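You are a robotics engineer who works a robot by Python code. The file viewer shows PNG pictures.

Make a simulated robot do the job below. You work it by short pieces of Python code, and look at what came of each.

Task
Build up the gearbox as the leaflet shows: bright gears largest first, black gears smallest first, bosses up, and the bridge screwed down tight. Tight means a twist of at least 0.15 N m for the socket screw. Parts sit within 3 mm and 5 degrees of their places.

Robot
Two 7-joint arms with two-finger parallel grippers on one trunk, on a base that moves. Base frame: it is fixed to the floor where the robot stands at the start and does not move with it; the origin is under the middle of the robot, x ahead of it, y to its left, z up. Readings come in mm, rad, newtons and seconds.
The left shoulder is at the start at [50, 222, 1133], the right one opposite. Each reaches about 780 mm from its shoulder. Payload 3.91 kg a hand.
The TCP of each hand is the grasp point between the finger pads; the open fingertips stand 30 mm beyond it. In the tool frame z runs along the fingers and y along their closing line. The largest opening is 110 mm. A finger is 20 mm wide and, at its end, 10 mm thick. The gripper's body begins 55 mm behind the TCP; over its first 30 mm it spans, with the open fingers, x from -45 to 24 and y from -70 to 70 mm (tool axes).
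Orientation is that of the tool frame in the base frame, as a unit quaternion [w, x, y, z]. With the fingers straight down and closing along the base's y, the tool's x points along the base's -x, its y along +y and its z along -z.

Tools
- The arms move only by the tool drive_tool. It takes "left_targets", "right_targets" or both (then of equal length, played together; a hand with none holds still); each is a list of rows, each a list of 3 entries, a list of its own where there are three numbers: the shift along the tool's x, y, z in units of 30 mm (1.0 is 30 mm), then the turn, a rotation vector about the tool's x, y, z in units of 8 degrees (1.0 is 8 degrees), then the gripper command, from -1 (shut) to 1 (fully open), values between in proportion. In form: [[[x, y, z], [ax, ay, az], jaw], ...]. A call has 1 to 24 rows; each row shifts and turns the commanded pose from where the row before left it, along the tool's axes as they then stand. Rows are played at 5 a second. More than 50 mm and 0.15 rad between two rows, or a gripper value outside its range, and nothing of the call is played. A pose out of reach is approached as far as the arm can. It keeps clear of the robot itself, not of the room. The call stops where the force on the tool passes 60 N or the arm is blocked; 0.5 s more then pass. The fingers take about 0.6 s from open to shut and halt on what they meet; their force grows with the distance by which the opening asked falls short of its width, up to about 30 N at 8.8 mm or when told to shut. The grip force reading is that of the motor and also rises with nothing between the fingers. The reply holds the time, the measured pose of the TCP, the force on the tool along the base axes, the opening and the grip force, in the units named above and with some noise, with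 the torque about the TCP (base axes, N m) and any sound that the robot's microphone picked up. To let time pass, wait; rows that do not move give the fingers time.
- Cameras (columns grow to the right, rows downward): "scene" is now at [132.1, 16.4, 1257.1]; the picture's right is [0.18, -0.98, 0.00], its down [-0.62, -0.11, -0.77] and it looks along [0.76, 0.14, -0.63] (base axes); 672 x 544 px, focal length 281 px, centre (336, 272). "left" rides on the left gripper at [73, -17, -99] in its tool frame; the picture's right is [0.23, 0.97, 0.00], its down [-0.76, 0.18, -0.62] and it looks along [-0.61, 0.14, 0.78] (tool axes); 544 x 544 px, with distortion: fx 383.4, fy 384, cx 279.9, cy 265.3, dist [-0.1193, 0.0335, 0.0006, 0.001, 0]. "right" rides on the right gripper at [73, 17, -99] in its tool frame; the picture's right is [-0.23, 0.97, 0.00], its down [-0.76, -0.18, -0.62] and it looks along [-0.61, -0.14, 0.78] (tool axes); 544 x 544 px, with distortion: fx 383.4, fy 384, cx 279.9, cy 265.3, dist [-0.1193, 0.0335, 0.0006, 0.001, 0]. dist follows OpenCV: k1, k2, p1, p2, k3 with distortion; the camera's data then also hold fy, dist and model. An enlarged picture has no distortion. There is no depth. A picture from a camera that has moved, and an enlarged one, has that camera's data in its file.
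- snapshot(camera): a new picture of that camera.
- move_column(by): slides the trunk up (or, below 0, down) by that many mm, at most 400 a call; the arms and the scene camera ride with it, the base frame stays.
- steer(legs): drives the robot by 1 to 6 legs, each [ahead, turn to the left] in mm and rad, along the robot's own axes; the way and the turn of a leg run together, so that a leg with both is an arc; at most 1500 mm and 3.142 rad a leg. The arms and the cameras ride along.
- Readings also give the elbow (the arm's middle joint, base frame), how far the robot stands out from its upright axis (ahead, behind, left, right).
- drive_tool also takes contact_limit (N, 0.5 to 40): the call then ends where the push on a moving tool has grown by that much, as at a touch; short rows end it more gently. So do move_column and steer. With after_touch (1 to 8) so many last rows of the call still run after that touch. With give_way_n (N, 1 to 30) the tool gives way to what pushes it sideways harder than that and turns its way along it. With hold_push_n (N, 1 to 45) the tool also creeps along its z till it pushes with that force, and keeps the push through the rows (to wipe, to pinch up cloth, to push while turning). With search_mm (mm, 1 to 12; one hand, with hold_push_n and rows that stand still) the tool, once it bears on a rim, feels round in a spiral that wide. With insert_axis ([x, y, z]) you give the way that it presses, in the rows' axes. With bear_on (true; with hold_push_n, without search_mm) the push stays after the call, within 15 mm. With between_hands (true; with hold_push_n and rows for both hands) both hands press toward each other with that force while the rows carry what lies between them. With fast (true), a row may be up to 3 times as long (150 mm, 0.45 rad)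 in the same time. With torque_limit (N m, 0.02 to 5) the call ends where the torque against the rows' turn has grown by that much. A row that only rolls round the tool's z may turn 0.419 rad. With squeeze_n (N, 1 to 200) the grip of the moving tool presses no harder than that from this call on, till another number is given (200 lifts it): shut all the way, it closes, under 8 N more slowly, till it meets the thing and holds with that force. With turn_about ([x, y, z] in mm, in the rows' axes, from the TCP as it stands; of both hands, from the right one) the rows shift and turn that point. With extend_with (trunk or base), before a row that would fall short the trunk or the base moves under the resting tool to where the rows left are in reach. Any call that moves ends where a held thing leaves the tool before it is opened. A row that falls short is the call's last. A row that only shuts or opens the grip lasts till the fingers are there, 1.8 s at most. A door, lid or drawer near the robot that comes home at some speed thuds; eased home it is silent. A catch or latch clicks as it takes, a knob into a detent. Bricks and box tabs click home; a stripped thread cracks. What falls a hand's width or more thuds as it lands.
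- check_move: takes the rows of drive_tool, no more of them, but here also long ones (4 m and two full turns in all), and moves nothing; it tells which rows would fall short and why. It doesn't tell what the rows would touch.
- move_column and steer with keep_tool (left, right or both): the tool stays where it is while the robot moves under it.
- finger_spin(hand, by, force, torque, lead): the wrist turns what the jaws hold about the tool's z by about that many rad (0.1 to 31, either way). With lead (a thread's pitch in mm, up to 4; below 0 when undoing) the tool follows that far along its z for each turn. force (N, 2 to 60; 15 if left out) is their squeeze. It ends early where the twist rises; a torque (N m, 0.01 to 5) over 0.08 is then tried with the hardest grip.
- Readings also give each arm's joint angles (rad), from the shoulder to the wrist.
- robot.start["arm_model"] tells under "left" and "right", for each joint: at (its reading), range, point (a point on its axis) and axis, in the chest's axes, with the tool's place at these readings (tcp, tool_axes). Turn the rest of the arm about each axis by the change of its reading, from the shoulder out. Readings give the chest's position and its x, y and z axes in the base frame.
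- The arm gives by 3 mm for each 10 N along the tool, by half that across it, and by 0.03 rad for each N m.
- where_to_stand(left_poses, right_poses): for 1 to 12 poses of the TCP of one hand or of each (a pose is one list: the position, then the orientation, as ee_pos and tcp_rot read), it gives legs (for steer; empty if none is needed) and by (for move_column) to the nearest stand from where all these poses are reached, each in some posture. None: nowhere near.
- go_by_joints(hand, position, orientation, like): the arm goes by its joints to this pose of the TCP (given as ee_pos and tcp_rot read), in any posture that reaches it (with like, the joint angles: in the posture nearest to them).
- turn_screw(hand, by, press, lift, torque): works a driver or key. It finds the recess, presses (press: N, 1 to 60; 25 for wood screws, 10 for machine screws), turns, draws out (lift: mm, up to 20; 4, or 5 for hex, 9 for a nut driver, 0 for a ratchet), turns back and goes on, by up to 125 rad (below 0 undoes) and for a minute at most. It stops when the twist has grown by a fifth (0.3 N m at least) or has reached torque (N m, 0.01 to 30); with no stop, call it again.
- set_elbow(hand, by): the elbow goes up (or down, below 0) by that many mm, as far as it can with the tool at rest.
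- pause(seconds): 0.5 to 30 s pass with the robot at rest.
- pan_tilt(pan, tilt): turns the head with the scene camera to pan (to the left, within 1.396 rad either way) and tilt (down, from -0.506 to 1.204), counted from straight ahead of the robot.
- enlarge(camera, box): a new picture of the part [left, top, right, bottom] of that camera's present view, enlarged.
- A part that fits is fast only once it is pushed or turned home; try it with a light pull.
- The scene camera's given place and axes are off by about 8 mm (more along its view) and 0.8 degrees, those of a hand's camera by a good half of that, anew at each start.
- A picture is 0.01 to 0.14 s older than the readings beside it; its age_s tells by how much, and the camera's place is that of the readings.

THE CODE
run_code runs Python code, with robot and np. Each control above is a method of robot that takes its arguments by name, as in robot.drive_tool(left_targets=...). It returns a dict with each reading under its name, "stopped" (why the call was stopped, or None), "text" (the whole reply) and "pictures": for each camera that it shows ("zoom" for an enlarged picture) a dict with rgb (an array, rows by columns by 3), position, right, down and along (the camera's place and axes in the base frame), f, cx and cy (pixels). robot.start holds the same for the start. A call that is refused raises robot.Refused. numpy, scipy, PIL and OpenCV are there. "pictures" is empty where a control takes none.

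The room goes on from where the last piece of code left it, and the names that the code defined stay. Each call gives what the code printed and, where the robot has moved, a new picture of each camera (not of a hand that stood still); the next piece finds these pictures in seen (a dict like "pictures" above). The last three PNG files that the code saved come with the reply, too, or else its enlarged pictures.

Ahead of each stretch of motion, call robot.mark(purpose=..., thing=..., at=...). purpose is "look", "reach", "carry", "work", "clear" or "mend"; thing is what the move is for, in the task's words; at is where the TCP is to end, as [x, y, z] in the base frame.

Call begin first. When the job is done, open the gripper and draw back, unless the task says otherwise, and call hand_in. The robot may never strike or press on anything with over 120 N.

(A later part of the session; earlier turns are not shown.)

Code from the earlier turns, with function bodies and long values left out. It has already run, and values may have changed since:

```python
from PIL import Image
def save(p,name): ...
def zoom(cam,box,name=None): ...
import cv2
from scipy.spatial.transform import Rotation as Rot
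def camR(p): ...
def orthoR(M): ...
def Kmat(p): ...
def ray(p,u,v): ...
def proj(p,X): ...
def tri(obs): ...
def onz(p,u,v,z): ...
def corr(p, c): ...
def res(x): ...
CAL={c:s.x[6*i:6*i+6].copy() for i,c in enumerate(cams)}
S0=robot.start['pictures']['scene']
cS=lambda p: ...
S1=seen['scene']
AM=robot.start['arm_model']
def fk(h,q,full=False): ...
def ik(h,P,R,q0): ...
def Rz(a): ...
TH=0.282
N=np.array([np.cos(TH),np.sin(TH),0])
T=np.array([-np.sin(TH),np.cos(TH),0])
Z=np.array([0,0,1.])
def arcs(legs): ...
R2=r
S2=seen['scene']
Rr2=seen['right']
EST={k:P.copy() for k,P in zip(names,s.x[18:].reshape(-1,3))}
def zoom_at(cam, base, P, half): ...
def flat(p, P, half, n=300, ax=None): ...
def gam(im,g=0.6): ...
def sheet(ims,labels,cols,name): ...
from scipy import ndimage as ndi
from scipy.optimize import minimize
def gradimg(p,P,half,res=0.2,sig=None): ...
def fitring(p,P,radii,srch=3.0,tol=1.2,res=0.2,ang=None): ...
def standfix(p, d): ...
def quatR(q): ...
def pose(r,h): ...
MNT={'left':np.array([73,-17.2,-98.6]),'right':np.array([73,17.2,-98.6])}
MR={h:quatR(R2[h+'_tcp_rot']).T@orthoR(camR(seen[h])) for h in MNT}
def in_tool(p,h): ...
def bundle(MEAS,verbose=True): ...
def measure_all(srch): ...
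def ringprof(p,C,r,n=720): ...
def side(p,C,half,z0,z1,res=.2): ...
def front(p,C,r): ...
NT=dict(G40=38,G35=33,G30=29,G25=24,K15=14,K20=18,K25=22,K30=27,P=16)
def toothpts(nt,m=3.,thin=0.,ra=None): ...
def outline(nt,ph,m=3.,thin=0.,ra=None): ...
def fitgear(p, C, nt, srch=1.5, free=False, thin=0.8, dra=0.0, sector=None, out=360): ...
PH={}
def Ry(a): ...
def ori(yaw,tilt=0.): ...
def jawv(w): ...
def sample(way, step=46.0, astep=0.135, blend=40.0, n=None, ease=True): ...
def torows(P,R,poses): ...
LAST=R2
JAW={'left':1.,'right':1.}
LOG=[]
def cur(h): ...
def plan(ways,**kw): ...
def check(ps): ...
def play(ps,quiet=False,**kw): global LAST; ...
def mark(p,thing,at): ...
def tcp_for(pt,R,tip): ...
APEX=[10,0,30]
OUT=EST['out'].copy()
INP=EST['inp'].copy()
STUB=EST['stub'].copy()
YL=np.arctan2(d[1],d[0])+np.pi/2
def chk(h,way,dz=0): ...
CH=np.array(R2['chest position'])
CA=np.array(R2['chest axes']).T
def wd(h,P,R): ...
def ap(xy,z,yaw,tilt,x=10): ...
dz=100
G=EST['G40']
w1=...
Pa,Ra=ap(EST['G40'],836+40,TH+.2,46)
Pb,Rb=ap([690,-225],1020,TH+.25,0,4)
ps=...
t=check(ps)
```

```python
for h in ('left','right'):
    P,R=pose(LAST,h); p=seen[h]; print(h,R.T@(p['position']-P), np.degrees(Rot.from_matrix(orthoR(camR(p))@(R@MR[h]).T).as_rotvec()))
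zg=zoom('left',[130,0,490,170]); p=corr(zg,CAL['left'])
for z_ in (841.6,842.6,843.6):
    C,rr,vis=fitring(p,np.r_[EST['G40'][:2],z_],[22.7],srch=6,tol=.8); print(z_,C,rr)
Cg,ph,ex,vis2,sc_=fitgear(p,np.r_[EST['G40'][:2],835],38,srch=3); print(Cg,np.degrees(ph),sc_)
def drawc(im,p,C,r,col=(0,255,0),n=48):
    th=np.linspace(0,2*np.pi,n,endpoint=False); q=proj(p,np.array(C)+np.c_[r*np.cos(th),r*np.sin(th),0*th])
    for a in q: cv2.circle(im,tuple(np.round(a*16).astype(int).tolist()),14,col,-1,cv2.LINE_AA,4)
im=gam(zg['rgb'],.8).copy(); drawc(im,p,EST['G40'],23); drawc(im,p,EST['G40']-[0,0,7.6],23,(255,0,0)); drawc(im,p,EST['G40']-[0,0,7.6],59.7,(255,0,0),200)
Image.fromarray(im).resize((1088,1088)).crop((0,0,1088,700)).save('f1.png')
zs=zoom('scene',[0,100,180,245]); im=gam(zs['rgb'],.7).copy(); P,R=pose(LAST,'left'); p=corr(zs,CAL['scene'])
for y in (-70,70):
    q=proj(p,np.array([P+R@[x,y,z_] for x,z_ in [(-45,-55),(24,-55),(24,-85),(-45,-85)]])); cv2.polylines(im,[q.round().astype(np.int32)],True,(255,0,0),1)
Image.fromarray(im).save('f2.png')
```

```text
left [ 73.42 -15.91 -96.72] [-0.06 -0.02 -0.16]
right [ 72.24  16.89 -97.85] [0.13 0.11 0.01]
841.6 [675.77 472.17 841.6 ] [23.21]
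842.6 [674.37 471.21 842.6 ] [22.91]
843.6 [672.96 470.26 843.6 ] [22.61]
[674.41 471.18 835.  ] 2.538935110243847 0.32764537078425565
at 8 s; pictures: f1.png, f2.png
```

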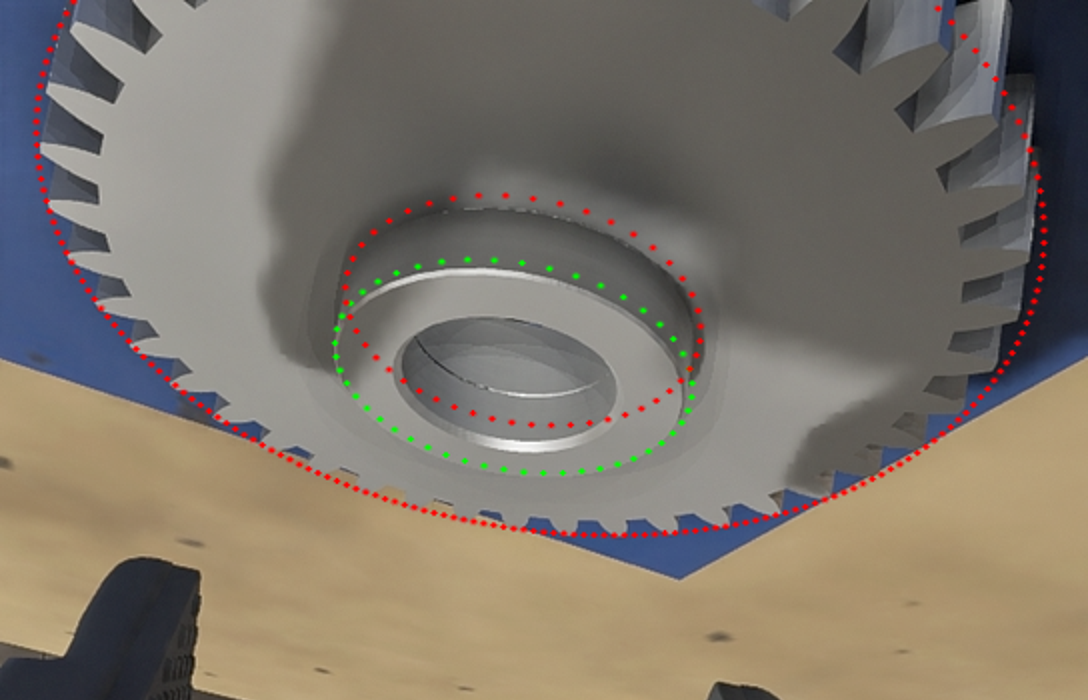

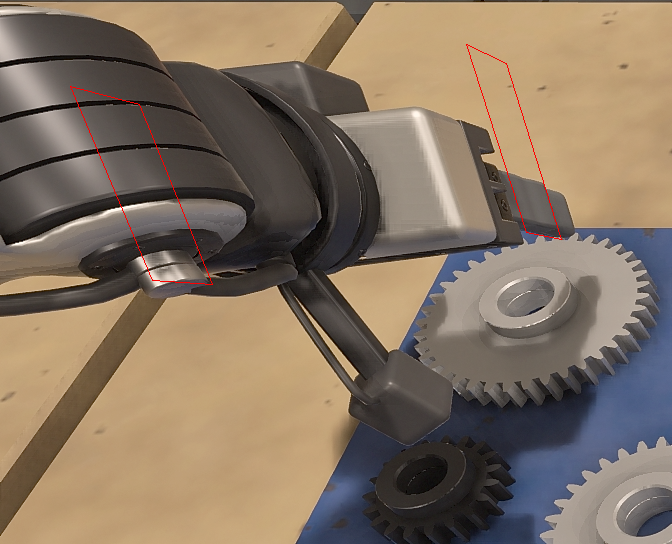

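```python
def hc(z,h,r=None):
    # hand picture placed by the TCP reading and the calibrated mount
    P,R=pose(r or LAST,h); q=dict(z); q['position']=P+R@MNT[h]; q['right'],q['down'],q['along']=(R@MR[h]).T
    return corr(q,CAL[h])
def ring3(p,C,rad,srch=4,dz=(-2,-1,0,1,2)):
    # centre and height of a circle of known radius
    out=[]
    C=fitring(p,C,[rad],srch=srch,tol=.6)[0]; o=p['position']
    C2,rr,vis=fitring(p,C,[rad],srch=.8,tol=.6)
    return C2,o+(C2-o)*rad/rr[0],rr[0],vis
p=hc(zg,'left'); C,C3,rr,vis=ring3(p,EST['G40'],22.9); print(C,C3,rr)
R=ori(TH+.2,46); Pg=tcp_for(C3+[0,0,-7.6+.8],R,APEX); print(Pg)
ps=plan({'left':[(Pg,R,jawv(60))]},step=16)
ps['left']+=[(Pg,R,-1.)]
mark('reach','largest bright gear',Pg)
r=play(ps)
```

```text
[676.08 471.57 842.61] [673.68 469.9  844.33] 23.40807027289825
[660.71 463.11 865.57]
left 5 rows t 10.1 pos [659.3 464.4 865.3] err [-1.41  1.29 -0.27] rot err deg [-0.02 -0.17 -0.25] F [0.1, -0.5, 0.2] M [-0.02, 0.01, 0.02] w 44.9 29.9 elbow [288.8, 480.0, 1118.5]
["left joints allow a turn about the tool's z of: [1.571, -5.934]"]
at 10 s; pictures: scene, left
```

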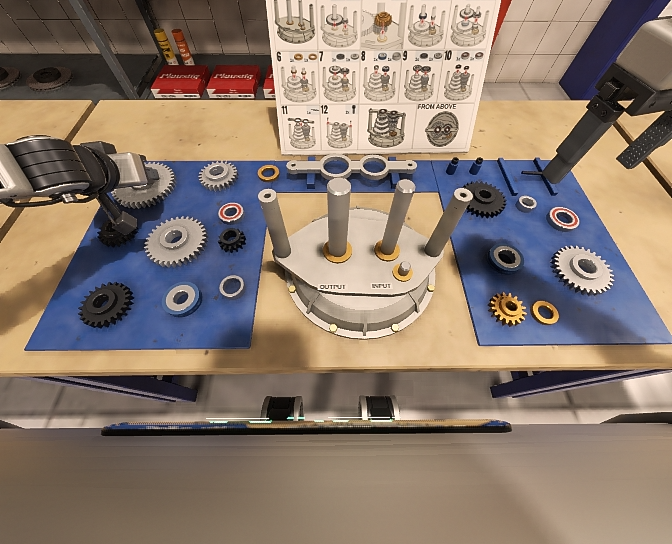

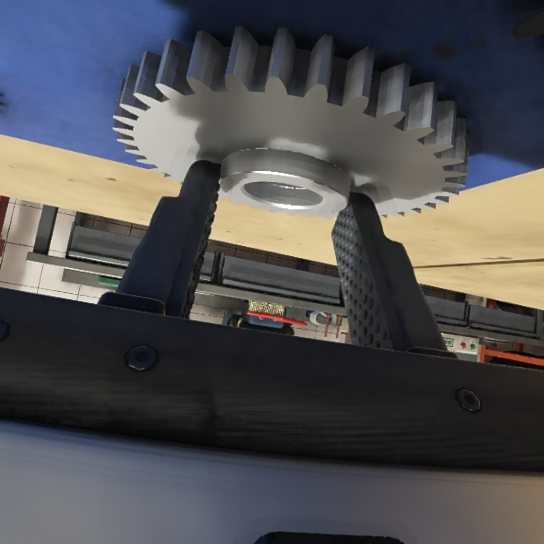

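```python
zg=zoom('left',[185,95,395,255]); p=hc(zg,'left'); P,R=pose(LAST,'left')
print(R.T@(zg['position']-P))
im=gam(zg['rgb'],.7).copy(); Cc=EST['G40'].copy()
drawc(im,p,Cc,23); drawc(im,p,Cc-[0,0,7.6],23,(255,0,0))
for y in (-22.45,22.45):
    q=proj(p,np.array([P+R@[x,y,zz] for x,zz in [(-10,15),(-10,30),(10,30),(10,15)]])); cv2.polylines(im,[np.round(q*16).astype(np.int32)],False,(255,255,0),1,cv2.LINE_AA,4)
Image.fromarray(im).resize((1088,1088),Image.BICUBIC).crop((0,150,1088,900)).save('f1.png')
print('apex',P+R@APEX)
```

```text
[ 73.3  -18.32 -97.46]
apex [672.38 471.12 837.3 ]
at 10 s; pictures: f1.png
```

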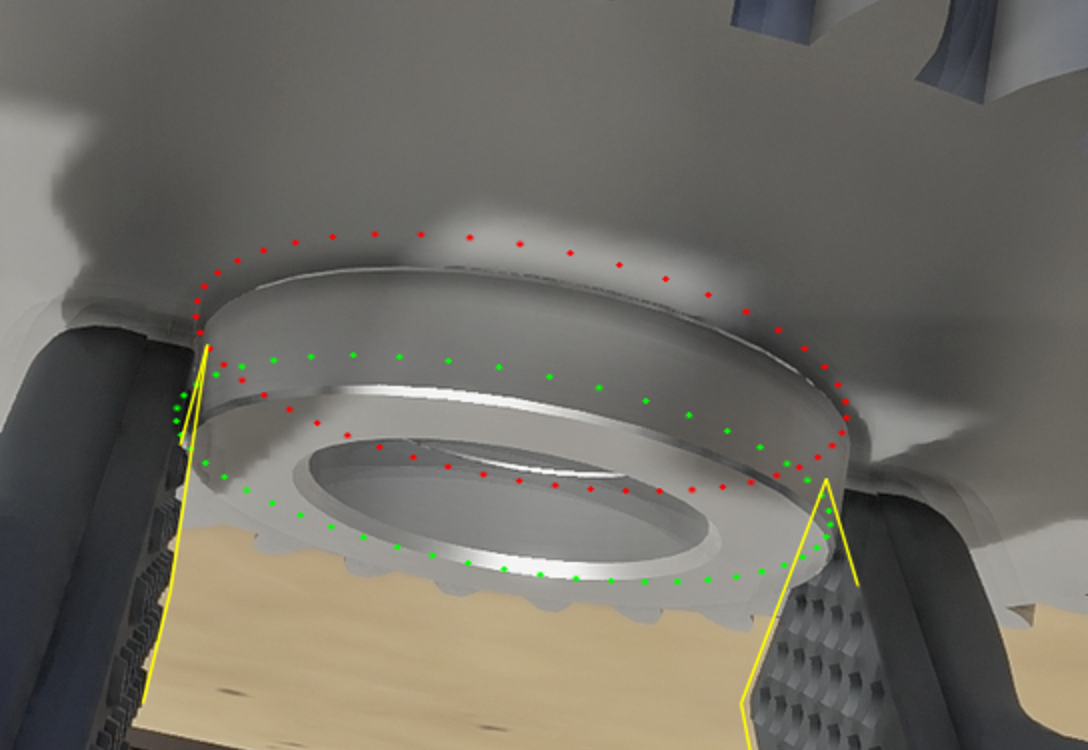

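```python
def circ(r,z,n=72,a0=0,a1=2*np.pi):
    t=np.linspace(a0,a1,n,endpoint=False); return np.c_[r*np.cos(t),r*np.sin(t),z+0*t],np.c_[-np.sin(t),np.cos(t),0*t]
def teeth3(nt,z):
    P,Nn=outline(nt,0,3.,.82,1.5*nt+2.7); return np.c_[P,np.full(len(P),z)],np.c_[-Nn[:,1],Nn[:,0],np.zeros(len(P))]
def fit6(p,pts,tan,C,Rm,free=(0,1,2,3,4,5),sigs=(4,2,1.2),starts=None,wts=None):
    g=np.log(p['rgb'].astype(np.float32)+12); H,W=g.shape[:2]; free=list(free); L=np.sqrt((pts[:,:2]**2).sum(1).mean())
    wts=np.ones(len(pts)) if wts is None else wts
    def pr(v):
        x=np.zeros(6); x[free]=v; Rn=Rot.from_rotvec(x[3:]/L).as_matrix()@Rm; Cn=C+x[:3]
        a=proj(p,pts@Rn.T+Cn); b=proj(p,(pts+.1*tan)@Rn.T+Cn)-a; b/=np.linalg.norm(b,axis=1,keepdims=True)+1e-9
        return a,np.c_[-b[:,1],b[:,0]],Cn,Rn
    G={}
    for sg in sigs: G[sg]=(np.stack([ndi.gaussian_filter(g[...,c],sg,order=(0,1)) for c in range(3)],-1)*sg,np.stack([ndi.gaussian_filter(g[...,c],sg,order=(1,0)) for c in range(3)],-1)*sg)
    def sc(v,sg):
        a,n,_,_=pr(v); x=a[None,:,0].astype(np.float32); y=a[None,:,1].astype(np.float32)
        m=np.linalg.norm(cv2.remap(G[sg][0],x,y,cv2.INTER_LINEAR)[0]*n[:,:1]+cv2.remap(G[sg][1],x,y,cv2.INTER_LINEAR)[0]*n[:,1:],axis=1)
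        return -(np.sqrt(m+1e-4)*wts).sum()/wts.sum()
    best=None
    for v in (starts if starts is not None else [np.zeros(len(free))]):
        v=np.array(v,float)
        for i,sg in enumerate(sigs):
            o=minimize(sc,v,args=(sg,),method='Nelder-Mead',options=dict(xatol=.01,fatol=1e-5,maxfev=900,initial_simplex=v+np.vstack([np.zeros(len(v)),(.8/(i+1))*np.eye(len(v))]))); v=o.x
        if best is None or o.fun<best[0]: best=(o.fun,v)
    a,n,Cn,Rn=pr(best[1]); im=gam(p['rgb'],.7).copy()
    for q in a[wts>0]:
        if 0<=q[0]<W and 0<=q[1]<H: cv2.circle(im,tuple(np.round(q*16).astype(int).tolist()),12,(0,255,0),-1,cv2.LINE_AA,4)
    return Cn,Rn,-best[0],im
def gearmodel(nt,rb,ri,Rm,view,near=1.5):
    # origin at the middle of the boss's top; view: horizontal direction from the gear to the camera
    a=np.arctan2(*(Rm.T@view)[[1,0]]); L=[circ(rb-.3,0),circ(ri,0),circ(rb,-7.6,36,a-1.2,a+1.2)]
    P,Tn=teeth3(nt,-7.6); m=np.cos(np.arctan2(P[:,1],P[:,0])-a)>np.cos(near); L.append((P[m],Tn[m]))
    return np.vstack([l[0] for l in L]),np.vstack([l[1] for l in L])
zg=zoom('left',[100,10,480,260]); p=hc(zg,'left')
Rm=Rz(PH['G40']); view=p['position']-EST['G40']; view[2]=0
pts_,tan_=gearmodel(38,23,15.8,Rm,view,1.3)
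rng=np.random.default_rng(0); ax=np.array([np.sin(TH+.2),-np.cos(TH+.2),0])
st=[np.r_[0,0,h_,-ax*h_*.8]+rng.normal(0,.5,6) for h_ in (0,1,2,3) for _ in range(3)]
C,Rn,sc_,im=fit6(p,pts_,tan_,EST['G40'],Rm,starts=st); print(C,np.degrees(Rot.from_matrix(Rn@Rm.T).as_rotvec()),sc_)
Image.fromarray(im).resize((1088,1088),Image.BICUBIC).crop((0,100,1088,900)).save('f1.png')
```

```text
[673.21 471.43 844.3 ] [ 0.06 -0.38 -0.39] 0.44845668473958816
at 10 s; pictures: f1.png
```

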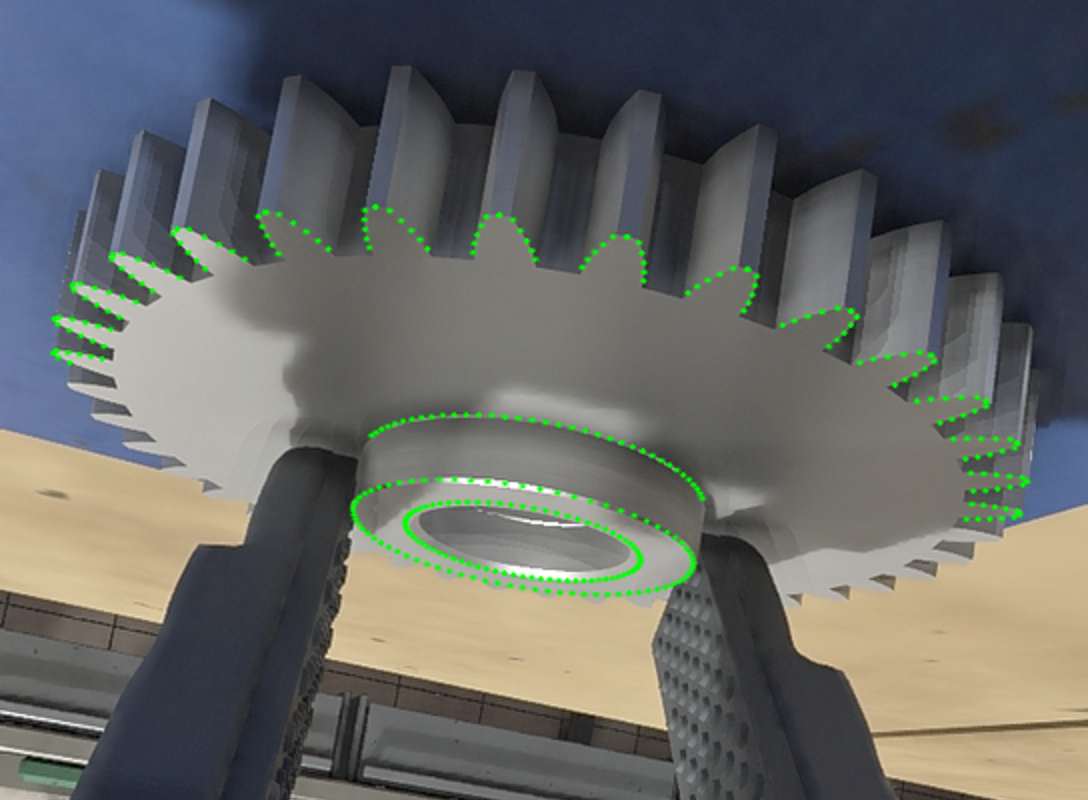

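```python
P,R=pose(LAST,'left'); HELD=dict(c=R.T@(C-P),R=R.T@Rn); print(HELD['c'])
DZ=1.5
def hold_at(xy,ztop,R): return tcp_for([xy[0],xy[1],ztop],R,HELD['c']),R
R1=ori(TH+.2,46); R2_=ori(YL,46)
way=[(*hold_at(C,915,R1),-1),(*hold_at([655,290],1050,ori(TH+.1,46)),-1),(*hold_at([OUT[0],OUT[1]+15],1050,R2_),-1),(*hold_at(OUT,1006+DZ+20+9,R2_),-1)]
ps=plan({'left':way},blend=[50,70,15],step=42)
t=check(ps); print(t,len(ps['left']))
if 'every row' in t:
    mark('carry','largest bright gear',way[-1][0]); r=play(ps); print(r['left_joint angles'],r['chest position'])
```

```text
[ 4.34 -0.12 25.79]
every row is in reach 15
left 15 rows t 13.6 pos [ 590.5   41.1 1056.7] err [ 2.22 -0.69 -0.84] rot err deg [-0.27  0.81 -0.23] F [0.0, 0.7, -8.8] M [-0.06, 0.11, -0.02] w 44.3 28.4 elbow [497.5, 284.5, 1256.5]
["left joints allow a turn about the tool's z of: [1.92, -4.189]"]
[1.981, 0.131, -1.614, 2.238, -1.927, 1.731, -1.051] [255.6, -41.4, 1132.6]
at 14 s; pictures: scene, left
```

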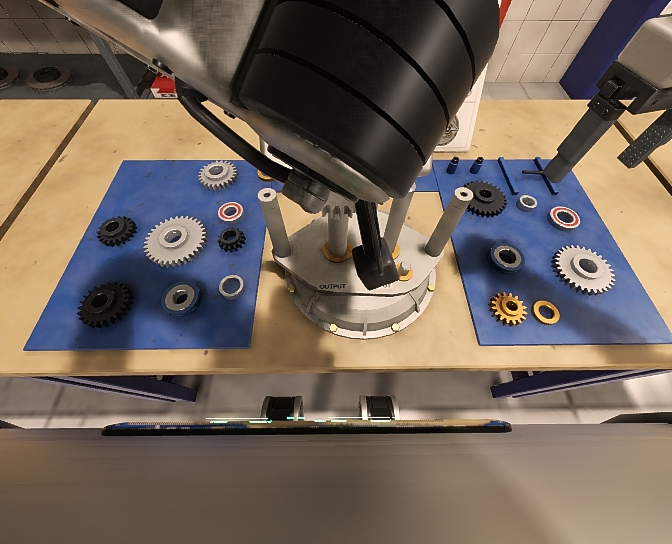

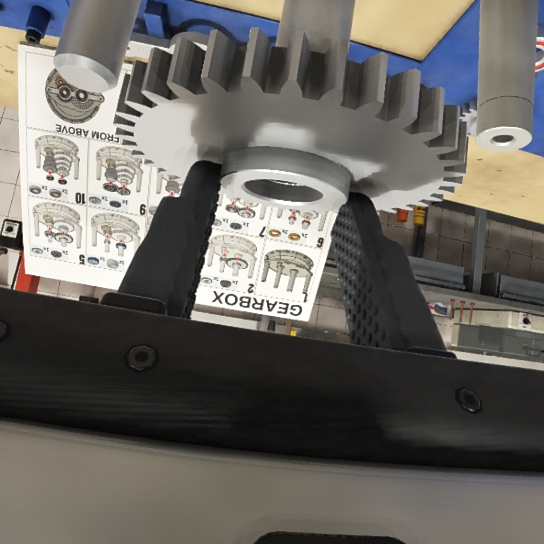

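```python
P,R=pose(LAST,'left'); print(R.T@(seen['left']['position']-P))
zg=zoom('left',[100,10,480,260]); p=hc(zg,'left')
C0=P+R@HELD['c']; Rm=R@HELD['R']; view=p['position']-C0; view[2]=0
pts_,tan_=gearmodel(38,23,15.8,Rm,view,1.3)
st=[rng.normal(0,.7,6) for _ in range(8)]
C,Rn,sc_,im=fit6(p,pts_,tan_,C0,Rm,starts=st); print('gear',C0,C,'axis',np.degrees(Rn[:,2]),sc_)
zi=zoom('left',[30,0,170,130]); pi_=hc(zi,'left')
a=np.arctan2(*(pi_['position']-INP)[[1,0]]); L=[circ(8.5,0),circ(11,-2.5,36,a-1.5,a+1.5)]
Ci,_,s1,im1=fit6(pi_,np.vstack([l[0] for l in L]),np.vstack([l[1] for l in L]),INP+[0,0,DZ],np.eye(3),free=(0,1,2),sigs=(8,4,2),starts=[rng.normal(0,1,3) for _ in range(6)]); print('inp',Ci,Ci-INP)
zp=zoom('left',[450,70,544,170]); pp=hc(zp,'left'); L=[circ(11,0),circ(5,0)]
Cp,_,s1,im2=fit6(pp,np.vstack([l[0] for l in L]),np.vstack([l[1] for l in L]),EST['postL']+[0,0,DZ],np.eye(3),free=(0,1,2),sigs=(8,4,2),starts=[rng.normal(0,1,3) for _ in range(6)]); print('postL',Cp,Cp-EST['postL'])
e=np.cross(Z,view/np.linalg.norm(view))
for sg in (-1,1):
    q=proj(p,np.array([np.r_[OUT[:2],zz]+sg*14.05*e-1.4*np.array([-np.cos(YL),-np.sin(YL),0])*-1 for zz in (940,1000)])); cv2.polylines(im,[np.round(q*16).astype(np.int32)],False,(255,0,0),1,cv2.LINE_AA,4)
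sheet([im,im1,im2],['g','inp','post'],3,'f1.png')
```

```text
[ 74.39 -17.18 -98.58]
gear [ 605.13   45.31 1035.43] [ 605.94   45.87 1034.04] axis [ 1.19  1.39 57.27] 0.4882573501537256
inp [ 626.58  -28.21 1007.57] [0.86 0.37 1.58]
postL [582.14 133.02 989.05] [ 4.11  4.5  -0.4 ]
at 14 s; pictures: f1.png
```

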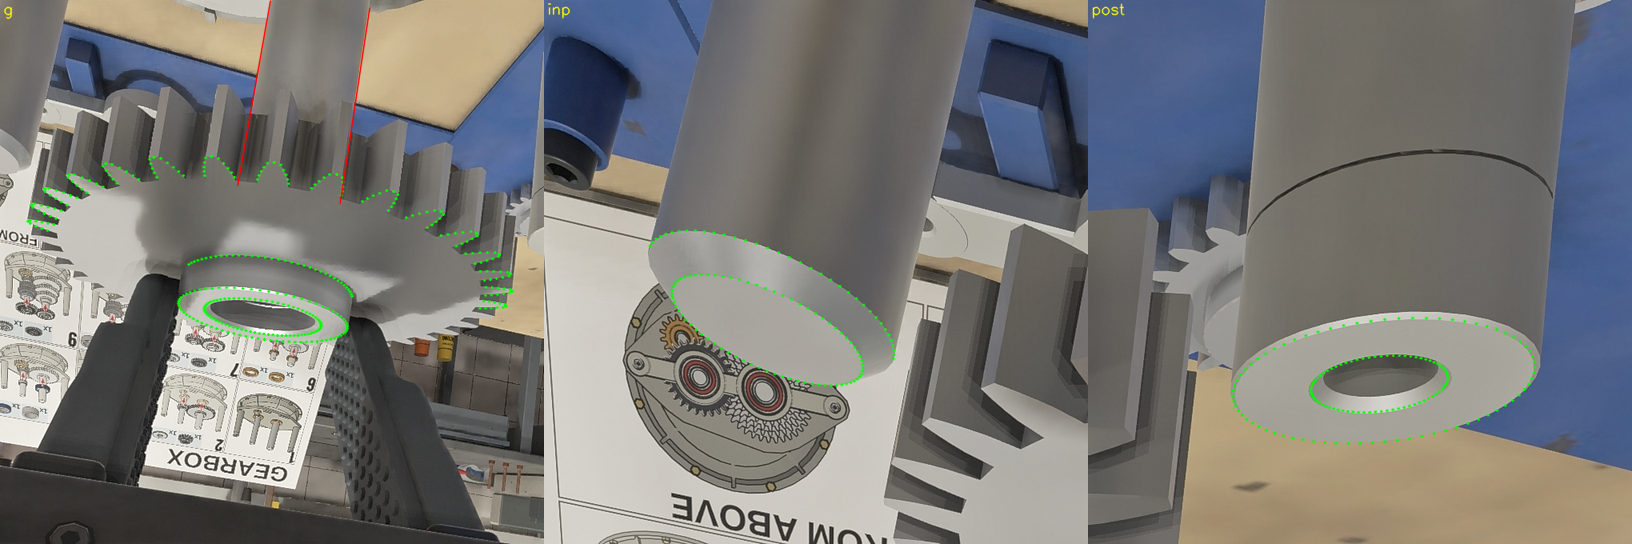

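```python
def level(Rn): 
    a=np.cross(Rn[:,2],Z); return Rot.from_rotvec(a/np.linalg.norm(a)*np.arcsin(np.linalg.norm(a))).as_matrix()
HELD=dict(c=R.T@(C-P),R=R.T@Rn)
Rl=level(Rn)@R
OUTr=np.array([604.1,46.5,1007.5]); INPr=np.array([626.6,-28.2,1007.5])
w=[(*hold_at(OUTr,1031,Rl),-1),(*hold_at(OUTr,1022,Rl),-1),(*hold_at(OUTr,1013,Rl),-1),(*hold_at(OUTr,1004,Rl),-1)]
mark('carry','largest bright gear',w[-1][0])
r=play({'left':w},contact_limit=12)
```

```text
left 4 rows t 15.2 pos [ 587.2   42.7 1025.9] err [-1.    1.52 -0.32] rot err deg [ 0.14 -0.4   0.18] F [-1.3, -0.4, -9.5] M [-0.06, 0.2, -0.01] w 44.3 28.3 elbow [500.0, 266.7, 1256.0]
["left joints allow a turn about the tool's z of: [2.094, -4.014]"]
at 15 s; pictures: scene, left
```

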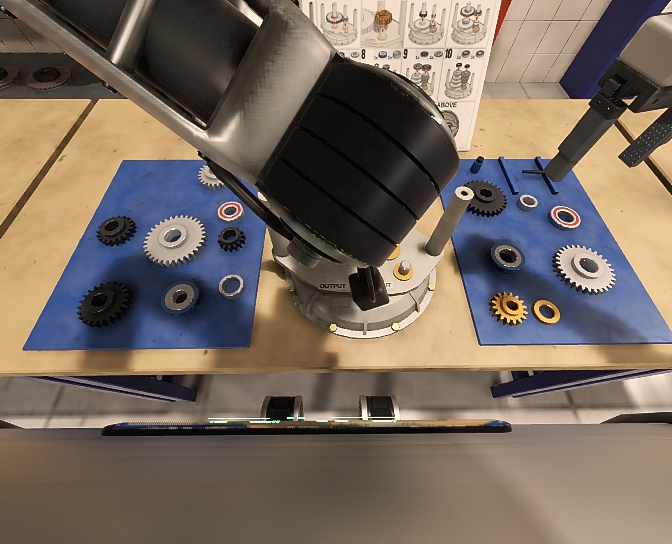

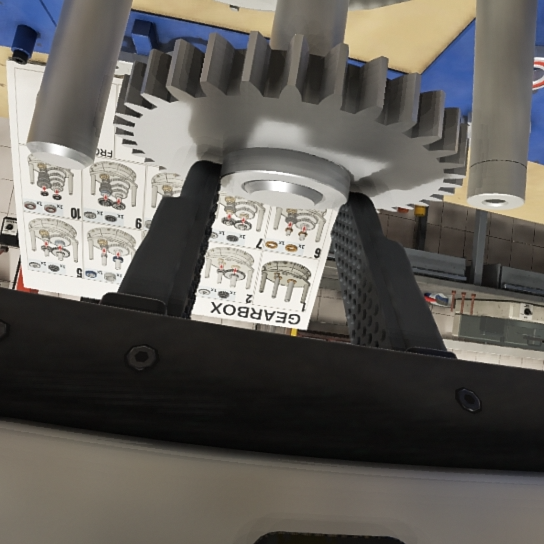

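```python
prev={h:pose(R2,h) for h in ('left','right')}
PC={h:prev[h][0].copy() for h in prev}; RC={h:ori(0.2864) for h in prev}
for h,tg,rd,pics in LOG:
    P0,R0=prev[h]; PC[h]=PC[h]+RC[h]@(R0.T@(tg[0]-P0)); RC[h]=RC[h]@R0.T@tg[1]; prev[h]=pose(rd,h)
    Pc=pics[h]['position']-prev[h][1]@MNT[h]; Rc=orthoR(camR(pics[h]))@MR[h].T
    print(h,'read-cmd',prev[h][0]-PC[h],np.degrees(Rot.from_matrix(prev[h][1]@RC[h].T).as_rotvec()),'cam-cmd',Pc-PC[h],np.degrees(Rot.from_matrix(Rc@RC[h].T).as_rotvec()))
```

```text
Traceback (most recent call last):
  File "code35", line 6, in <module>
    Pc=pics[h]['position']-prev[h][1]@MNT[h]; Rc=orthoR(camR(pics[h]))@MR[h].T
       ~~~~^^^
KeyError: 'left'
at 15 s; pictures: none, as the robot has not moved
```

```python
print([list(l[3]) for l in LOG])
prev={h:pose(R2,h) for h in ('left','right')}
PC={h:prev[h][0].copy() for h in prev}; RC={h:ori(0.2864) for h in prev}
for h,tg,rd,pics in LOG:
    P0,R0=prev[h]; PC[h]=PC[h]+RC[h]@(R0.T@(tg[0]-P0)); RC[h]=RC[h]@R0.T@tg[1]; prev[h]=pose(rd,h)
    print(h,'read-cmd',prev[h][0]-PC[h],np.degrees(Rot.from_matrix(prev[h][1]@RC[h].T).as_rotvec()))
P,R=pose(LAST,'left'); print(P+R@HELD['c'], R.T@(seen['left']['position']-P))
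zi=zoom('left',[0,70,150,200]); pi_=hc(zi,'left')
a=np.arctan2(*(pi_['position']-INP)[[1,0]]); L=[circ(8.5,0),circ(11,-2.5,36,a-1.5,a+1.5)]
Ci,_,s1,im1=fit6(pi_,np.vstack([l[0] for l in L]),np.vstack([l[1] for l in L]),INP+[0,0,DZ],np.eye(3),free=(0,1,2),sigs=(8,4,2),starts=[rng.normal(0,1,3) for _ in range(6)]); print('inp',Ci,Ci-INP)
```

```text
[[], [], [], [], []]
left read-cmd [ 0.08 -1.    0.67] [-0.03 -0.    0.32]
right read-cmd [-0.14 -1.91  0.  ] [ 0.14 -0.08 -0.07]
left read-cmd [-1.33  0.28  0.4 ] [-0.04 -0.17  0.08]
left read-cmd [ 0.88 -0.36 -0.34] [-0.32  0.64 -0.16]
left read-cmd [-0.45  0.99 -0.63] [-0.17  0.24  0.02]
[ 603.24   48.12 1003.81] [ 74.23 -17.96 -98.72]
inp [ 625.9   -26.88 1006.49] [0.17 1.7  0.51]
at 15 s; pictures: 128_zoom.png
```

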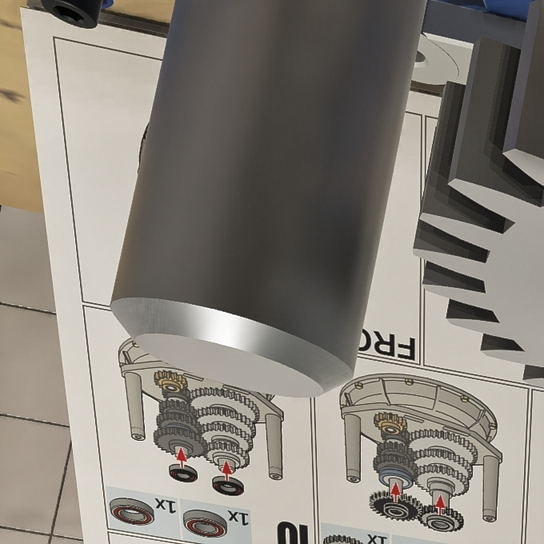

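```python
PC['right']=PC['right']+[0,-.9,0]
def cur(h): return PC[h].copy(),RC[h].copy(),JAW[h]
def play(ps,quiet=False,**kw):
    global LAST
    r=robot.drive_tool(**{h+'_targets':torows(*cur(h)[:2],p) for h,p in ps.items()},**kw)
    LAST=r
    for h,p in ps.items():
        JAW[h]=p[-1][2]; P,R=pose(r,h)
        LOG.append((h,p[-1],{k:v for k,v in r.items() if k!='pictures'},None))
        if not quiet: print(h,len(p),'rows t',r['time_s'],'pos',P,'err',P-p[-1][0],'rot',np.degrees(Rot.from_matrix(R@p[-1][1].T).as_rotvec()),'F',r[h+'_contact_force'],'M',r[h+'_torque'],'w',r[h+'_gripper_width'],r[h+'_grip_force'],'elbow',r[h+'_elbow'])
        if r['stopped'] or any(k in kw for k in ('hold_push_n','give_way_n')): PC[h]=P; RC[h]=R if Rot.from_matrix(R@p[-1][1].T).magnitude()>.012 else p[-1][1]
        else: PC[h],RC[h]=np.array(p[-1][0],float),p[-1][1]
    if r['stopped']: print('STOPPED',r['stopped'])
    extra=[l for l in r['text'].split('\n') if not any(l.startswith(a) for a in ('time_s','left_','right_','trunk travel','robot x','stands out','chest ','head pan','left joints allow','right joints allow'))]
    if extra: print(extra)
    return r
def hc(z,h,read=False):
    P,R=pose(LAST,h) if read else cur(h)[:2]; q=dict(z); q['position']=P+R@MNT[h]; q['right'],q['down'],q['along']=(R@MR[h]).T
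    return corr(q,CAL[h])
P,R,_=cur('left')
ps=plan({'left':[(P-[0,0,102],R,-1)]},step=22); print(check(ps))
mark('carry','largest bright gear',P-[0,0,110])
r=play(ps)
if not r['stopped'] and abs(r['left_contact_force'][2]+9)<6:
    r=play({'left':[(P-[0,0,d],R,-1) for d in (106,109,112,115)]},contact_limit=7)
```

```text
every row is in reach
left 6 rows t 16.7 pos [588.9  42.2 924.1] err [ 1.25  0.49 -0.43] rot [-0.26  0.12 -0.03] F [-1.3, -0.6, -9.6] M [-0.05, 0.12, -0.01] w 44.3 28.3 elbow [525.0, 236.6, 1200.6]
left 4 rows t 18.3 pos [587.5  42.2 915.3] err [-0.15  0.49  3.77] rot [-0.23 -0.39  0.07] F [0.5, 0.1, -7.0] M [0.0, 0.06, 0.02] w 44.3 28.5 elbow [529.0, 234.1, 1189.3]
STOPPED stopped in row 4 (left hand): the force on the tool changed by as much as was asked; the commanded pose now lies on the row's line, as far along as the tool got
["stopped in row 4 (left hand): the force on the tool changed by as much as was asked; the commanded pose now lies on the row's line, as far along as the tool got"]
at 18 s; pictures: scene, left
```

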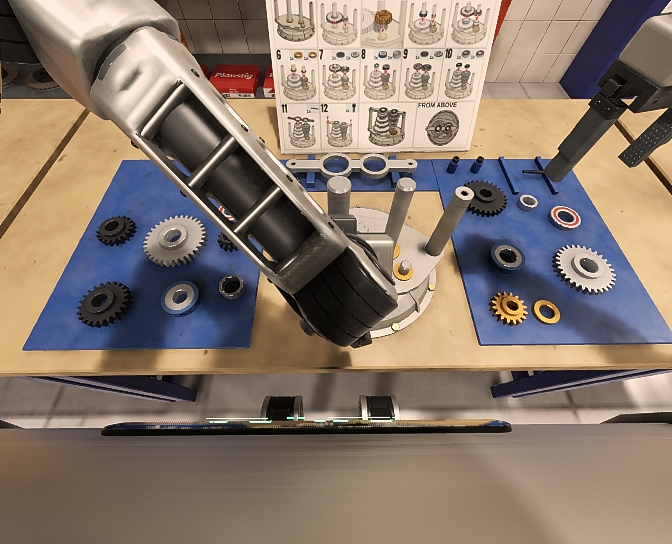

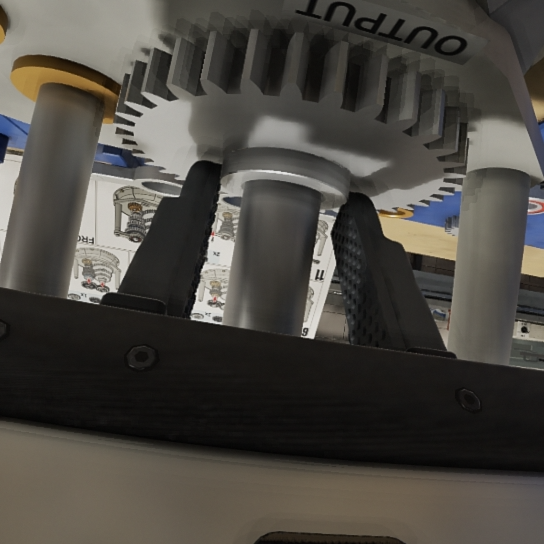

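```python
PC['left']=np.r_[P[:2],LAST['left_ee_pos'][2]]; RC['left']=R
P,R,_=cur('left')
zg=zoom('left',[100,10,480,260]); p=hc(zg,'left')
C0=P+R@HELD['c']; Rm=R@HELD['R']; view=p['position']-C0; view[2]=0
pts_,tan_=gearmodel(38,23,15.8,Rm,view,1.3)
C,Rn,sc_,im=fit6(p,pts_,tan_,C0,Rm,starts=[rng.normal(0,.5,6) for _ in range(5)]); print('gear',C0,C,'axis',np.degrees(Rn[:,2]),sc_)
phase=lambda Rn:np.arctan2(Rn[1,0],Rn[0,0])
PHS={'G40':phase(Rn)}; print(np.degrees(PHS['G40']%(2*np.pi/38)))
def meshph(cA,nA,phA,cB,nB):
    al=np.arctan2(cB[1]-cA[1],cB[0]-cA[0]); a=nA*(al-phA)/(2*np.pi); return (al+np.pi-2*np.pi*(.5-a)/nB)%(2*np.pi/nB)
def wrap(a,per): return (a+per/2)%per-per/2
want=meshph(OUT,38,PHS['G40'],INP,14)
dy=wrap(PH['K15']-want,2*np.pi/14); print('pick yaw - place yaw',np.degrees(dy))
for yk in (YL+dy,YL+dy-2*np.pi/14,YL+dy+2*np.pi/14):
    Pk,Rk=ap(EST['K15'],837+38,yk,46)
    way=[(P+[0,0,35]-12*N,R,jawv(60)),(P+[0,0,70]-36*N,R,jawv(60)),(P+[0,0,80]-36*N+110*T,R,jawv(56)),(Pk+[0,0,25],Rk,jawv(52)),(Pk,Rk,jawv(52))]
    ps=plan({'left':way},blend=[20,20,50,15]); print(np.degrees(yk-TH),len(ps['left']),check(ps))
    way=[(P+[0,0,135],R,jawv(60)),(P+[0,0,140]+150*T,R,jawv(56)),(Pk+[0,0,25],Rk,jawv(52)),(Pk,Rk,jawv(52))]
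    ps=plan({'left':way},blend=[20,50,15]); print('  over',len(ps['left']),check(ps))
```

```text
gear [603.79  47.19 893.29] [603.43  46.99 893.21] axis [ 0.34 -0.14 57.29] 0.4846997554900772
6.901329557775833
pick yaw - place yaw -11.386094384476554
-10.76353294781264 9 left hand would fall short: row 4, 5, 6, 7, 8 (row 4: joint 4 at its end (1 is at the shoulder); short by 22.0 mm and 0.0 rad; another posture of the arm reaches the last pose; with extend_with the robot looks for a place from which the rows are in reach)
  over 11 left hand would fall short: row 6, 7, 8, 9, 10 (row 6: joint 4 at its end (1 is at the shoulder); short by 28.0 mm and 0.0 rad; another posture of the arm reaches the last pose; with extend_with the robot looks for a place from which the rows are in reach)
-36.47781866209835 11 left hand would fall short: row 4, 5, 6, 7, 8, 9, 10 (row 4: joint 4 at its end (1 is at the shoulder); short by 16.0 mm and 0.0 rad; another posture of the arm reaches the last pose; with extend_with the robot looks for a place from which the rows are in reach)
  over 13 left hand would fall short: row 6, 7, 8, 9, 10, 11, 12 (row 6: joint 4 at its end (1 is at the shoulder); short by 18.0 mm and 0.0 rad; another posture of the arm reaches the last pose; with extend_with the robot looks for a place from which the rows are in reach)
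14.950752766473073 9 left hand would fall short: row 4, 5 (row 4: joint 4 at its end (1 is at the shoulder); short by 20.0 mm and 0.0 rad; another posture of the arm reaches the last pose; with extend_with the robot looks for a place from which the rows are in reach)
  over 11 left hand would fall short: row 6, 7 (row 6: joint 4 at its end (1 is at the shoulder); short by 27.0 mm and 0.0 rad; another posture of the arm reaches the last pose; with extend_with the robot looks for a place from which the rows are in reach)
at 18 s; pictures: scene, 133_zoom.png
```

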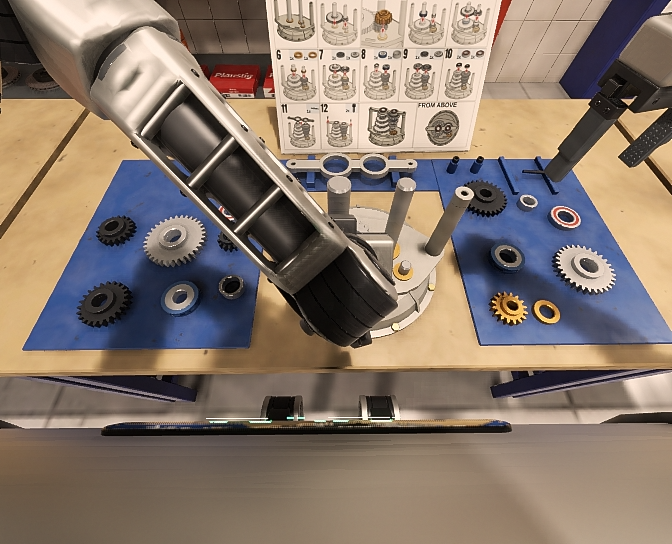

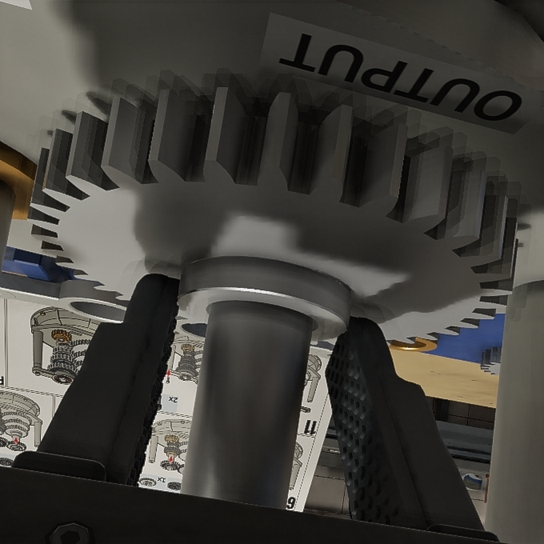

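```python
def cxy(x,y): return (CH+CA@np.array([x,y,0]))[:2]
yk=YL+dy-2*np.pi/14
Pk,Rk=ap(EST['K15'],837+38,yk,46)
out_way=[(P+[0,0,132],R,jawv(60)),(*ap(cxy(418,105),1022,YL-.2,42),jawv(56)),(*ap(cxy(412,170),950,yk+.08,45),jawv(52)),(Pk,Rk,jawv(52))]
ps=plan({'left':out_way},blend=[18,50,30]); print(len(ps['left']),[round(wd('left',a,b)) for a,b,_ in ps['left']],check(ps))
back=[(*ap(EST['K15'],837,yk,46),-1),(*ap(EST['K15'],900,yk,46),-1),(*ap(cxy(418,130),1030,YL-.35,46),-1),(*ap(cxy(385,10),1040,YL,46),-1),(*ap(INP,1030,YL,46),-1),(*ap(INP,887,YL,46),-1)]
print([round(wd('left',a,b)) for a,b,_ in back]); print(chk('left',[(a,b) for a,b,_ in out_way+back]))
```

```text
12 [292, 286, 285, 277, 258, 251, 244, 234, 235, 243, 253, 258] every row is in reach
[275, 250, 236, 289, 358, 363]
every row is in reach
at 18 s; pictures: scene
```

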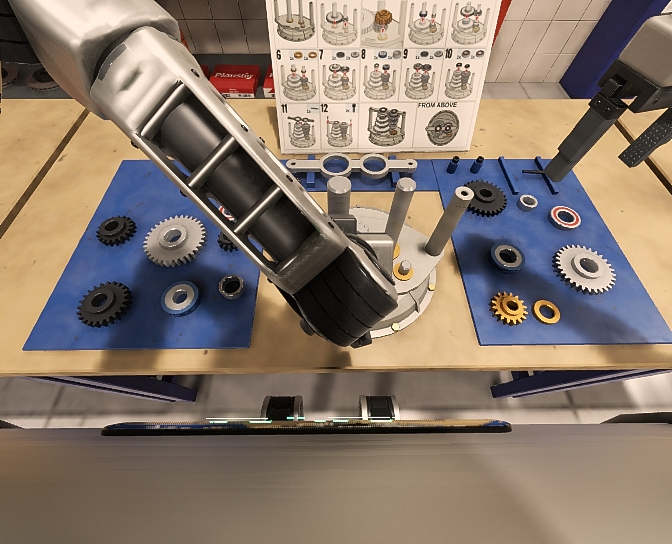

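```python
def box(xs,ys,zs,d=5.):
    g=[np.linspace(a,b,max(2,int(abs(b-a)/d)+1)) for a,b in (xs,ys,zs)]; M=np.stack(np.meshgrid(*g),-1).reshape(-1,3)
    on=np.zeros(len(M),bool)
    for i,(a,b) in enumerate((xs,ys,zs)): on|=np.isclose(M[:,i],a)|np.isclose(M[:,i],b)
    return M[on]
def handpts(h,w):
    s_=-1 if h=='left' else 1; F=[]
    for sg in (-1,1): F+=[box((-10,10),(sg*w/2,sg*(w/2+11)),(8,30),3),box((-11,11),(sg*w/2,sg*(w/2+21)),(-55,8))]
    return dict(finger=np.vstack(F),body=np.vstack([box((-25,24),(-70,70),(-125,-55)),box((-45,-25),(-45,45),(-125,-55))]),cam=np.vstack([box((58,102),(s_*19-22,s_*19+22),(-130,-88)),box((25,70),(s_*15-10,s_*15+10),(-150,-120))]))
OB={'out':(*OUT[:2],14,1007.5),'inp':(*INP[:2],11,1007.5),'postL':(*EST['postL'][:2],11,991),'postR':(*EST['postR'][:2],11,991),'stub':(*STUB[:2],8,892.5),'housing':(613,13,128,871)}
RO=dict(G40=60,G35=52.5,G30=46.5,G25=39,K15=24,K20=31.5,K25=37.5,K30=45,P=27,UL=28,Us=28,SL=19,Ss=16,Wl=22,Wr=19,BL=26,Bs=23)
for k in RO:
    if k!='G40': OB[k]=(*EST[k][:2],RO[k],EST[k][2]+1)
OB['G40']=(*OUT[:2],60,885.7)
def clear(ps,held=None,skip=()):
    res={}
    for h,p in ps.items():
        seq=[cur(h)]+list(p); best={}
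        for a,b in zip(seq[:-1],seq[1:]):
            for f in (.25,.5,.75,1):
                P=a[0]+(b[0]-a[0])*f; R=a[1]@Rot.from_rotvec(f*Rot.from_matrix(a[1].T@b[1]).as_rotvec()).as_matrix()
                w=(a[2]+(b[2]-a[2])*f+1)*55; w=w if w>1 else LAST[h+'_gripper_width']
                G=handpts(h,w)
                if held is not None and h in held: G['held']=held[h]
                for g,X in G.items():
                    X=X@R.T+P
                    for k,(x,y,r_,zt) in OB.items():
                        if k in skip: continue
                        dr=np.hypot(X[:,0]-x,X[:,1]-y)-r_; dz_=X[:,2]-zt
                        d=np.where((dr>0)&(dz_>0),np.hypot(dr,dz_),np.maximum(dr,dz_)).min()
                        if d<best.get((g,k),1e9): best[g,k]=d
                    d=(LEAF(X)).min()
                    if d<best.get((g,'leaflet'),1e9): best[g,'leaflet']=d
        res[h]=[(k,round(float(v),1)) for k,v in sorted(best.items(),key=lambda t:t[1])[:5]]
    return res
a=onz(corr(S2,CAL['scene']),278,152,821); b=onz(corr(S2,CAL['scene']),467,150,821)
tl=tri([(cS(S0),289,131),(corr(S1,CAL['scene']),*proj(corr(S1,CAL['scene']),onz(cS(S0),289,131,1040))[0])])[0]
c=tri([(corr(S2,CAL['scene']),422,102),(corr(Rr2,CAL['right']),268,347)])
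print(a@N,a@T,b@N,b@T,c[0]@N,c)
def LEAF(X):
    u=X@N; w=X@T; return np.maximum(np.maximum(870+.2*(X[:,2]-821)-u,np.maximum(w-20,-410-w)),X[:,2]-1120)
print(clear(ps))
```

```text
886.1496712010586 7.7842717704562245 896.8452537552881 -418.53873170922714 905.9578638259879 (array([950.12, -23.84, 922.48]), [2.6, 2.6])
{'left': [(('finger', 'out'), -13.0), (('finger', 'G40'), 6.8), (('body', 'out'), 12.2), (('finger', 'housing'), 21.5), (('finger', 'inp'), 24.9)]}
at 18 s; pictures: none, as the robot has not moved
```

```python
def release_plan(h,w,way,others=None,**kw):
    # one row that opens, then the way
    j0=JAW[h]; JAW[h]=jawv(w); ps=plan({h:way,**(others or {})},**kw); cl=clear(ps); JAW[h]=j0
    for g in ps: ps[g]=[(PC[g].copy(),RC[g].copy(),jawv(w) if g==h else JAW[g])]+ps[g]
    return ps,cl
ps,cl=release_plan('left',60,out_way,blend=[18,50,30]); print(cl); t=check(ps); print(t)
if 'every row' in t and cl['left'][0][1]>2:
    mark('reach','smallest black gear',Pk); r=play(ps); print(r['left_joint angles'])
```

```text
{'left': [(('finger', 'G40'), 6.3), (('finger', 'out'), 6.3), (('body', 'out'), 12.2), (('finger', 'inp'), 16.4), (('finger', 'housing'), 21.0)]}
every row is in reach
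left 13 rows t 21.6 pos [583.9 244.9 902. ] err [ 0.58  0.39 -1.03] rot [0.09 0.05 0.07] F [-0.6, 0.9, 0.0] M [0.0, -0.02, -0.01] w 52.4 0.1 elbow [262.9, 482.7, 1133.4]
[1.63, 1.267, -2.077, 2.363, -2.538, 0.614, -2.222]
at 22 s; pictures: scene, left
```

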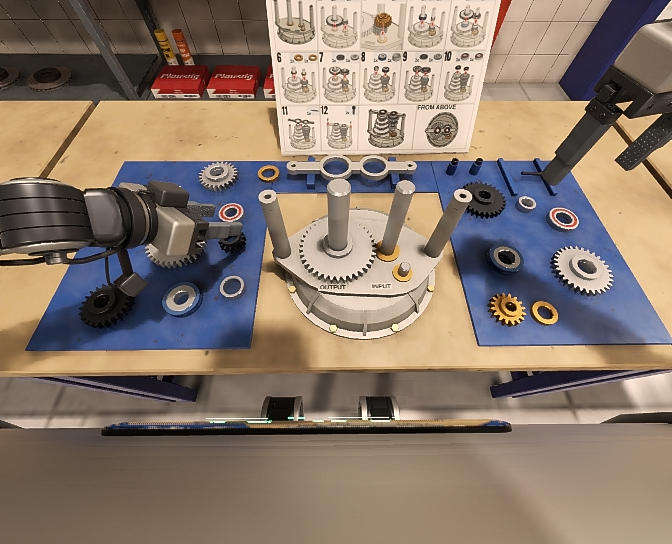

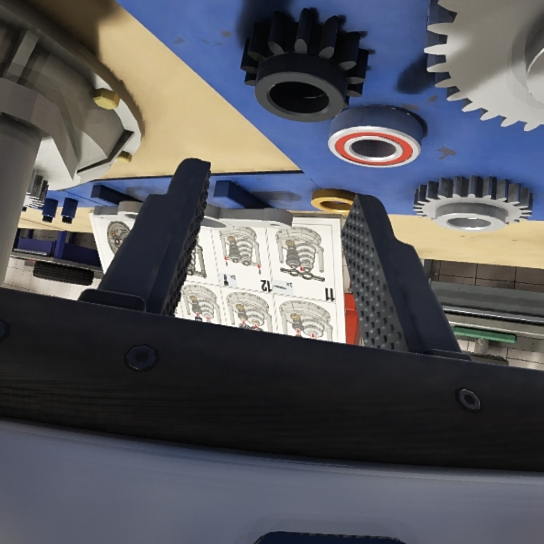

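```python
def scz(P,half):
    z=zoom_at('scene',seen['scene'],P,half); return corr(z,CAL['scene'])
p=scz([*OUT[:2],885],66); Cg,ph,_,vis,sc_=fitgear(p,np.r_[OUT[:2],884.5],38,srch=2,out=544); print('G40',Cg,np.degrees(ph),sc_)
def hz(h,C,half,read=False):
    p=hc(seen[h],h,read); uv=proj(p,C)[0]; d=(C-p['position'])@p['along']; k=max(40,half*p['f']/d)
    b=[max(0,uv[0]-k),max(0,uv[1]-k),min(544,uv[0]+k),min(544,uv[1]+k)]
    return hc(zoom(h,[int(round(v)) for v in b]),h,read)
RB=dict(G40=(23,15.8),G35=(23,15.8),G30=(23,15.8),G25=(23,15.8),K15=(17,12.8),K20=(20,12.8),K25=(20,12.8),K30=(20,12.8),P=(15,9.8))
def seegear(h,k,C0,Rm,free=(0,1,2,5),near=1.4,n=8,sd=.8,read=False):
    p=hz(h,C0-[0,0,6],RO[k]+8,read); view=p['position']-C0; view[2]=0
    pts_,tan_=gearmodel(NT[k],*RB[k],Rm,view,near); sc=max(1,p['f']/np.linalg.norm(p['position']-C0)/4)
    return fit6(p,pts_,tan_,C0,Rm,free=free,sigs=(3.5*sc,1.8*sc,1.*sc),starts=[np.zeros(len(free))]+[rng.normal(0,sd,len(free)) for _ in range(n)])
C,Rn,sc_,im=seegear('left','K15',EST['K15']+[0,0,1],Rz(PH['K15'])); print('K15',C,C-EST['K15'],np.degrees(phase(Rn)),np.degrees(PH['K15']),sc_)
sheet([vis,im],['G40','K15'],2,'f1.png')
```

```text
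G40 [602.15  46.08 884.5 ] 7.015207574108201 0.5667331342304781
K15 [597.23 239.25 844.63] [ 0.18 -0.19  2.04] 19.34345877828456 19.35019006487207 0.4515936650791001
at 22 s; pictures: f1.png
```

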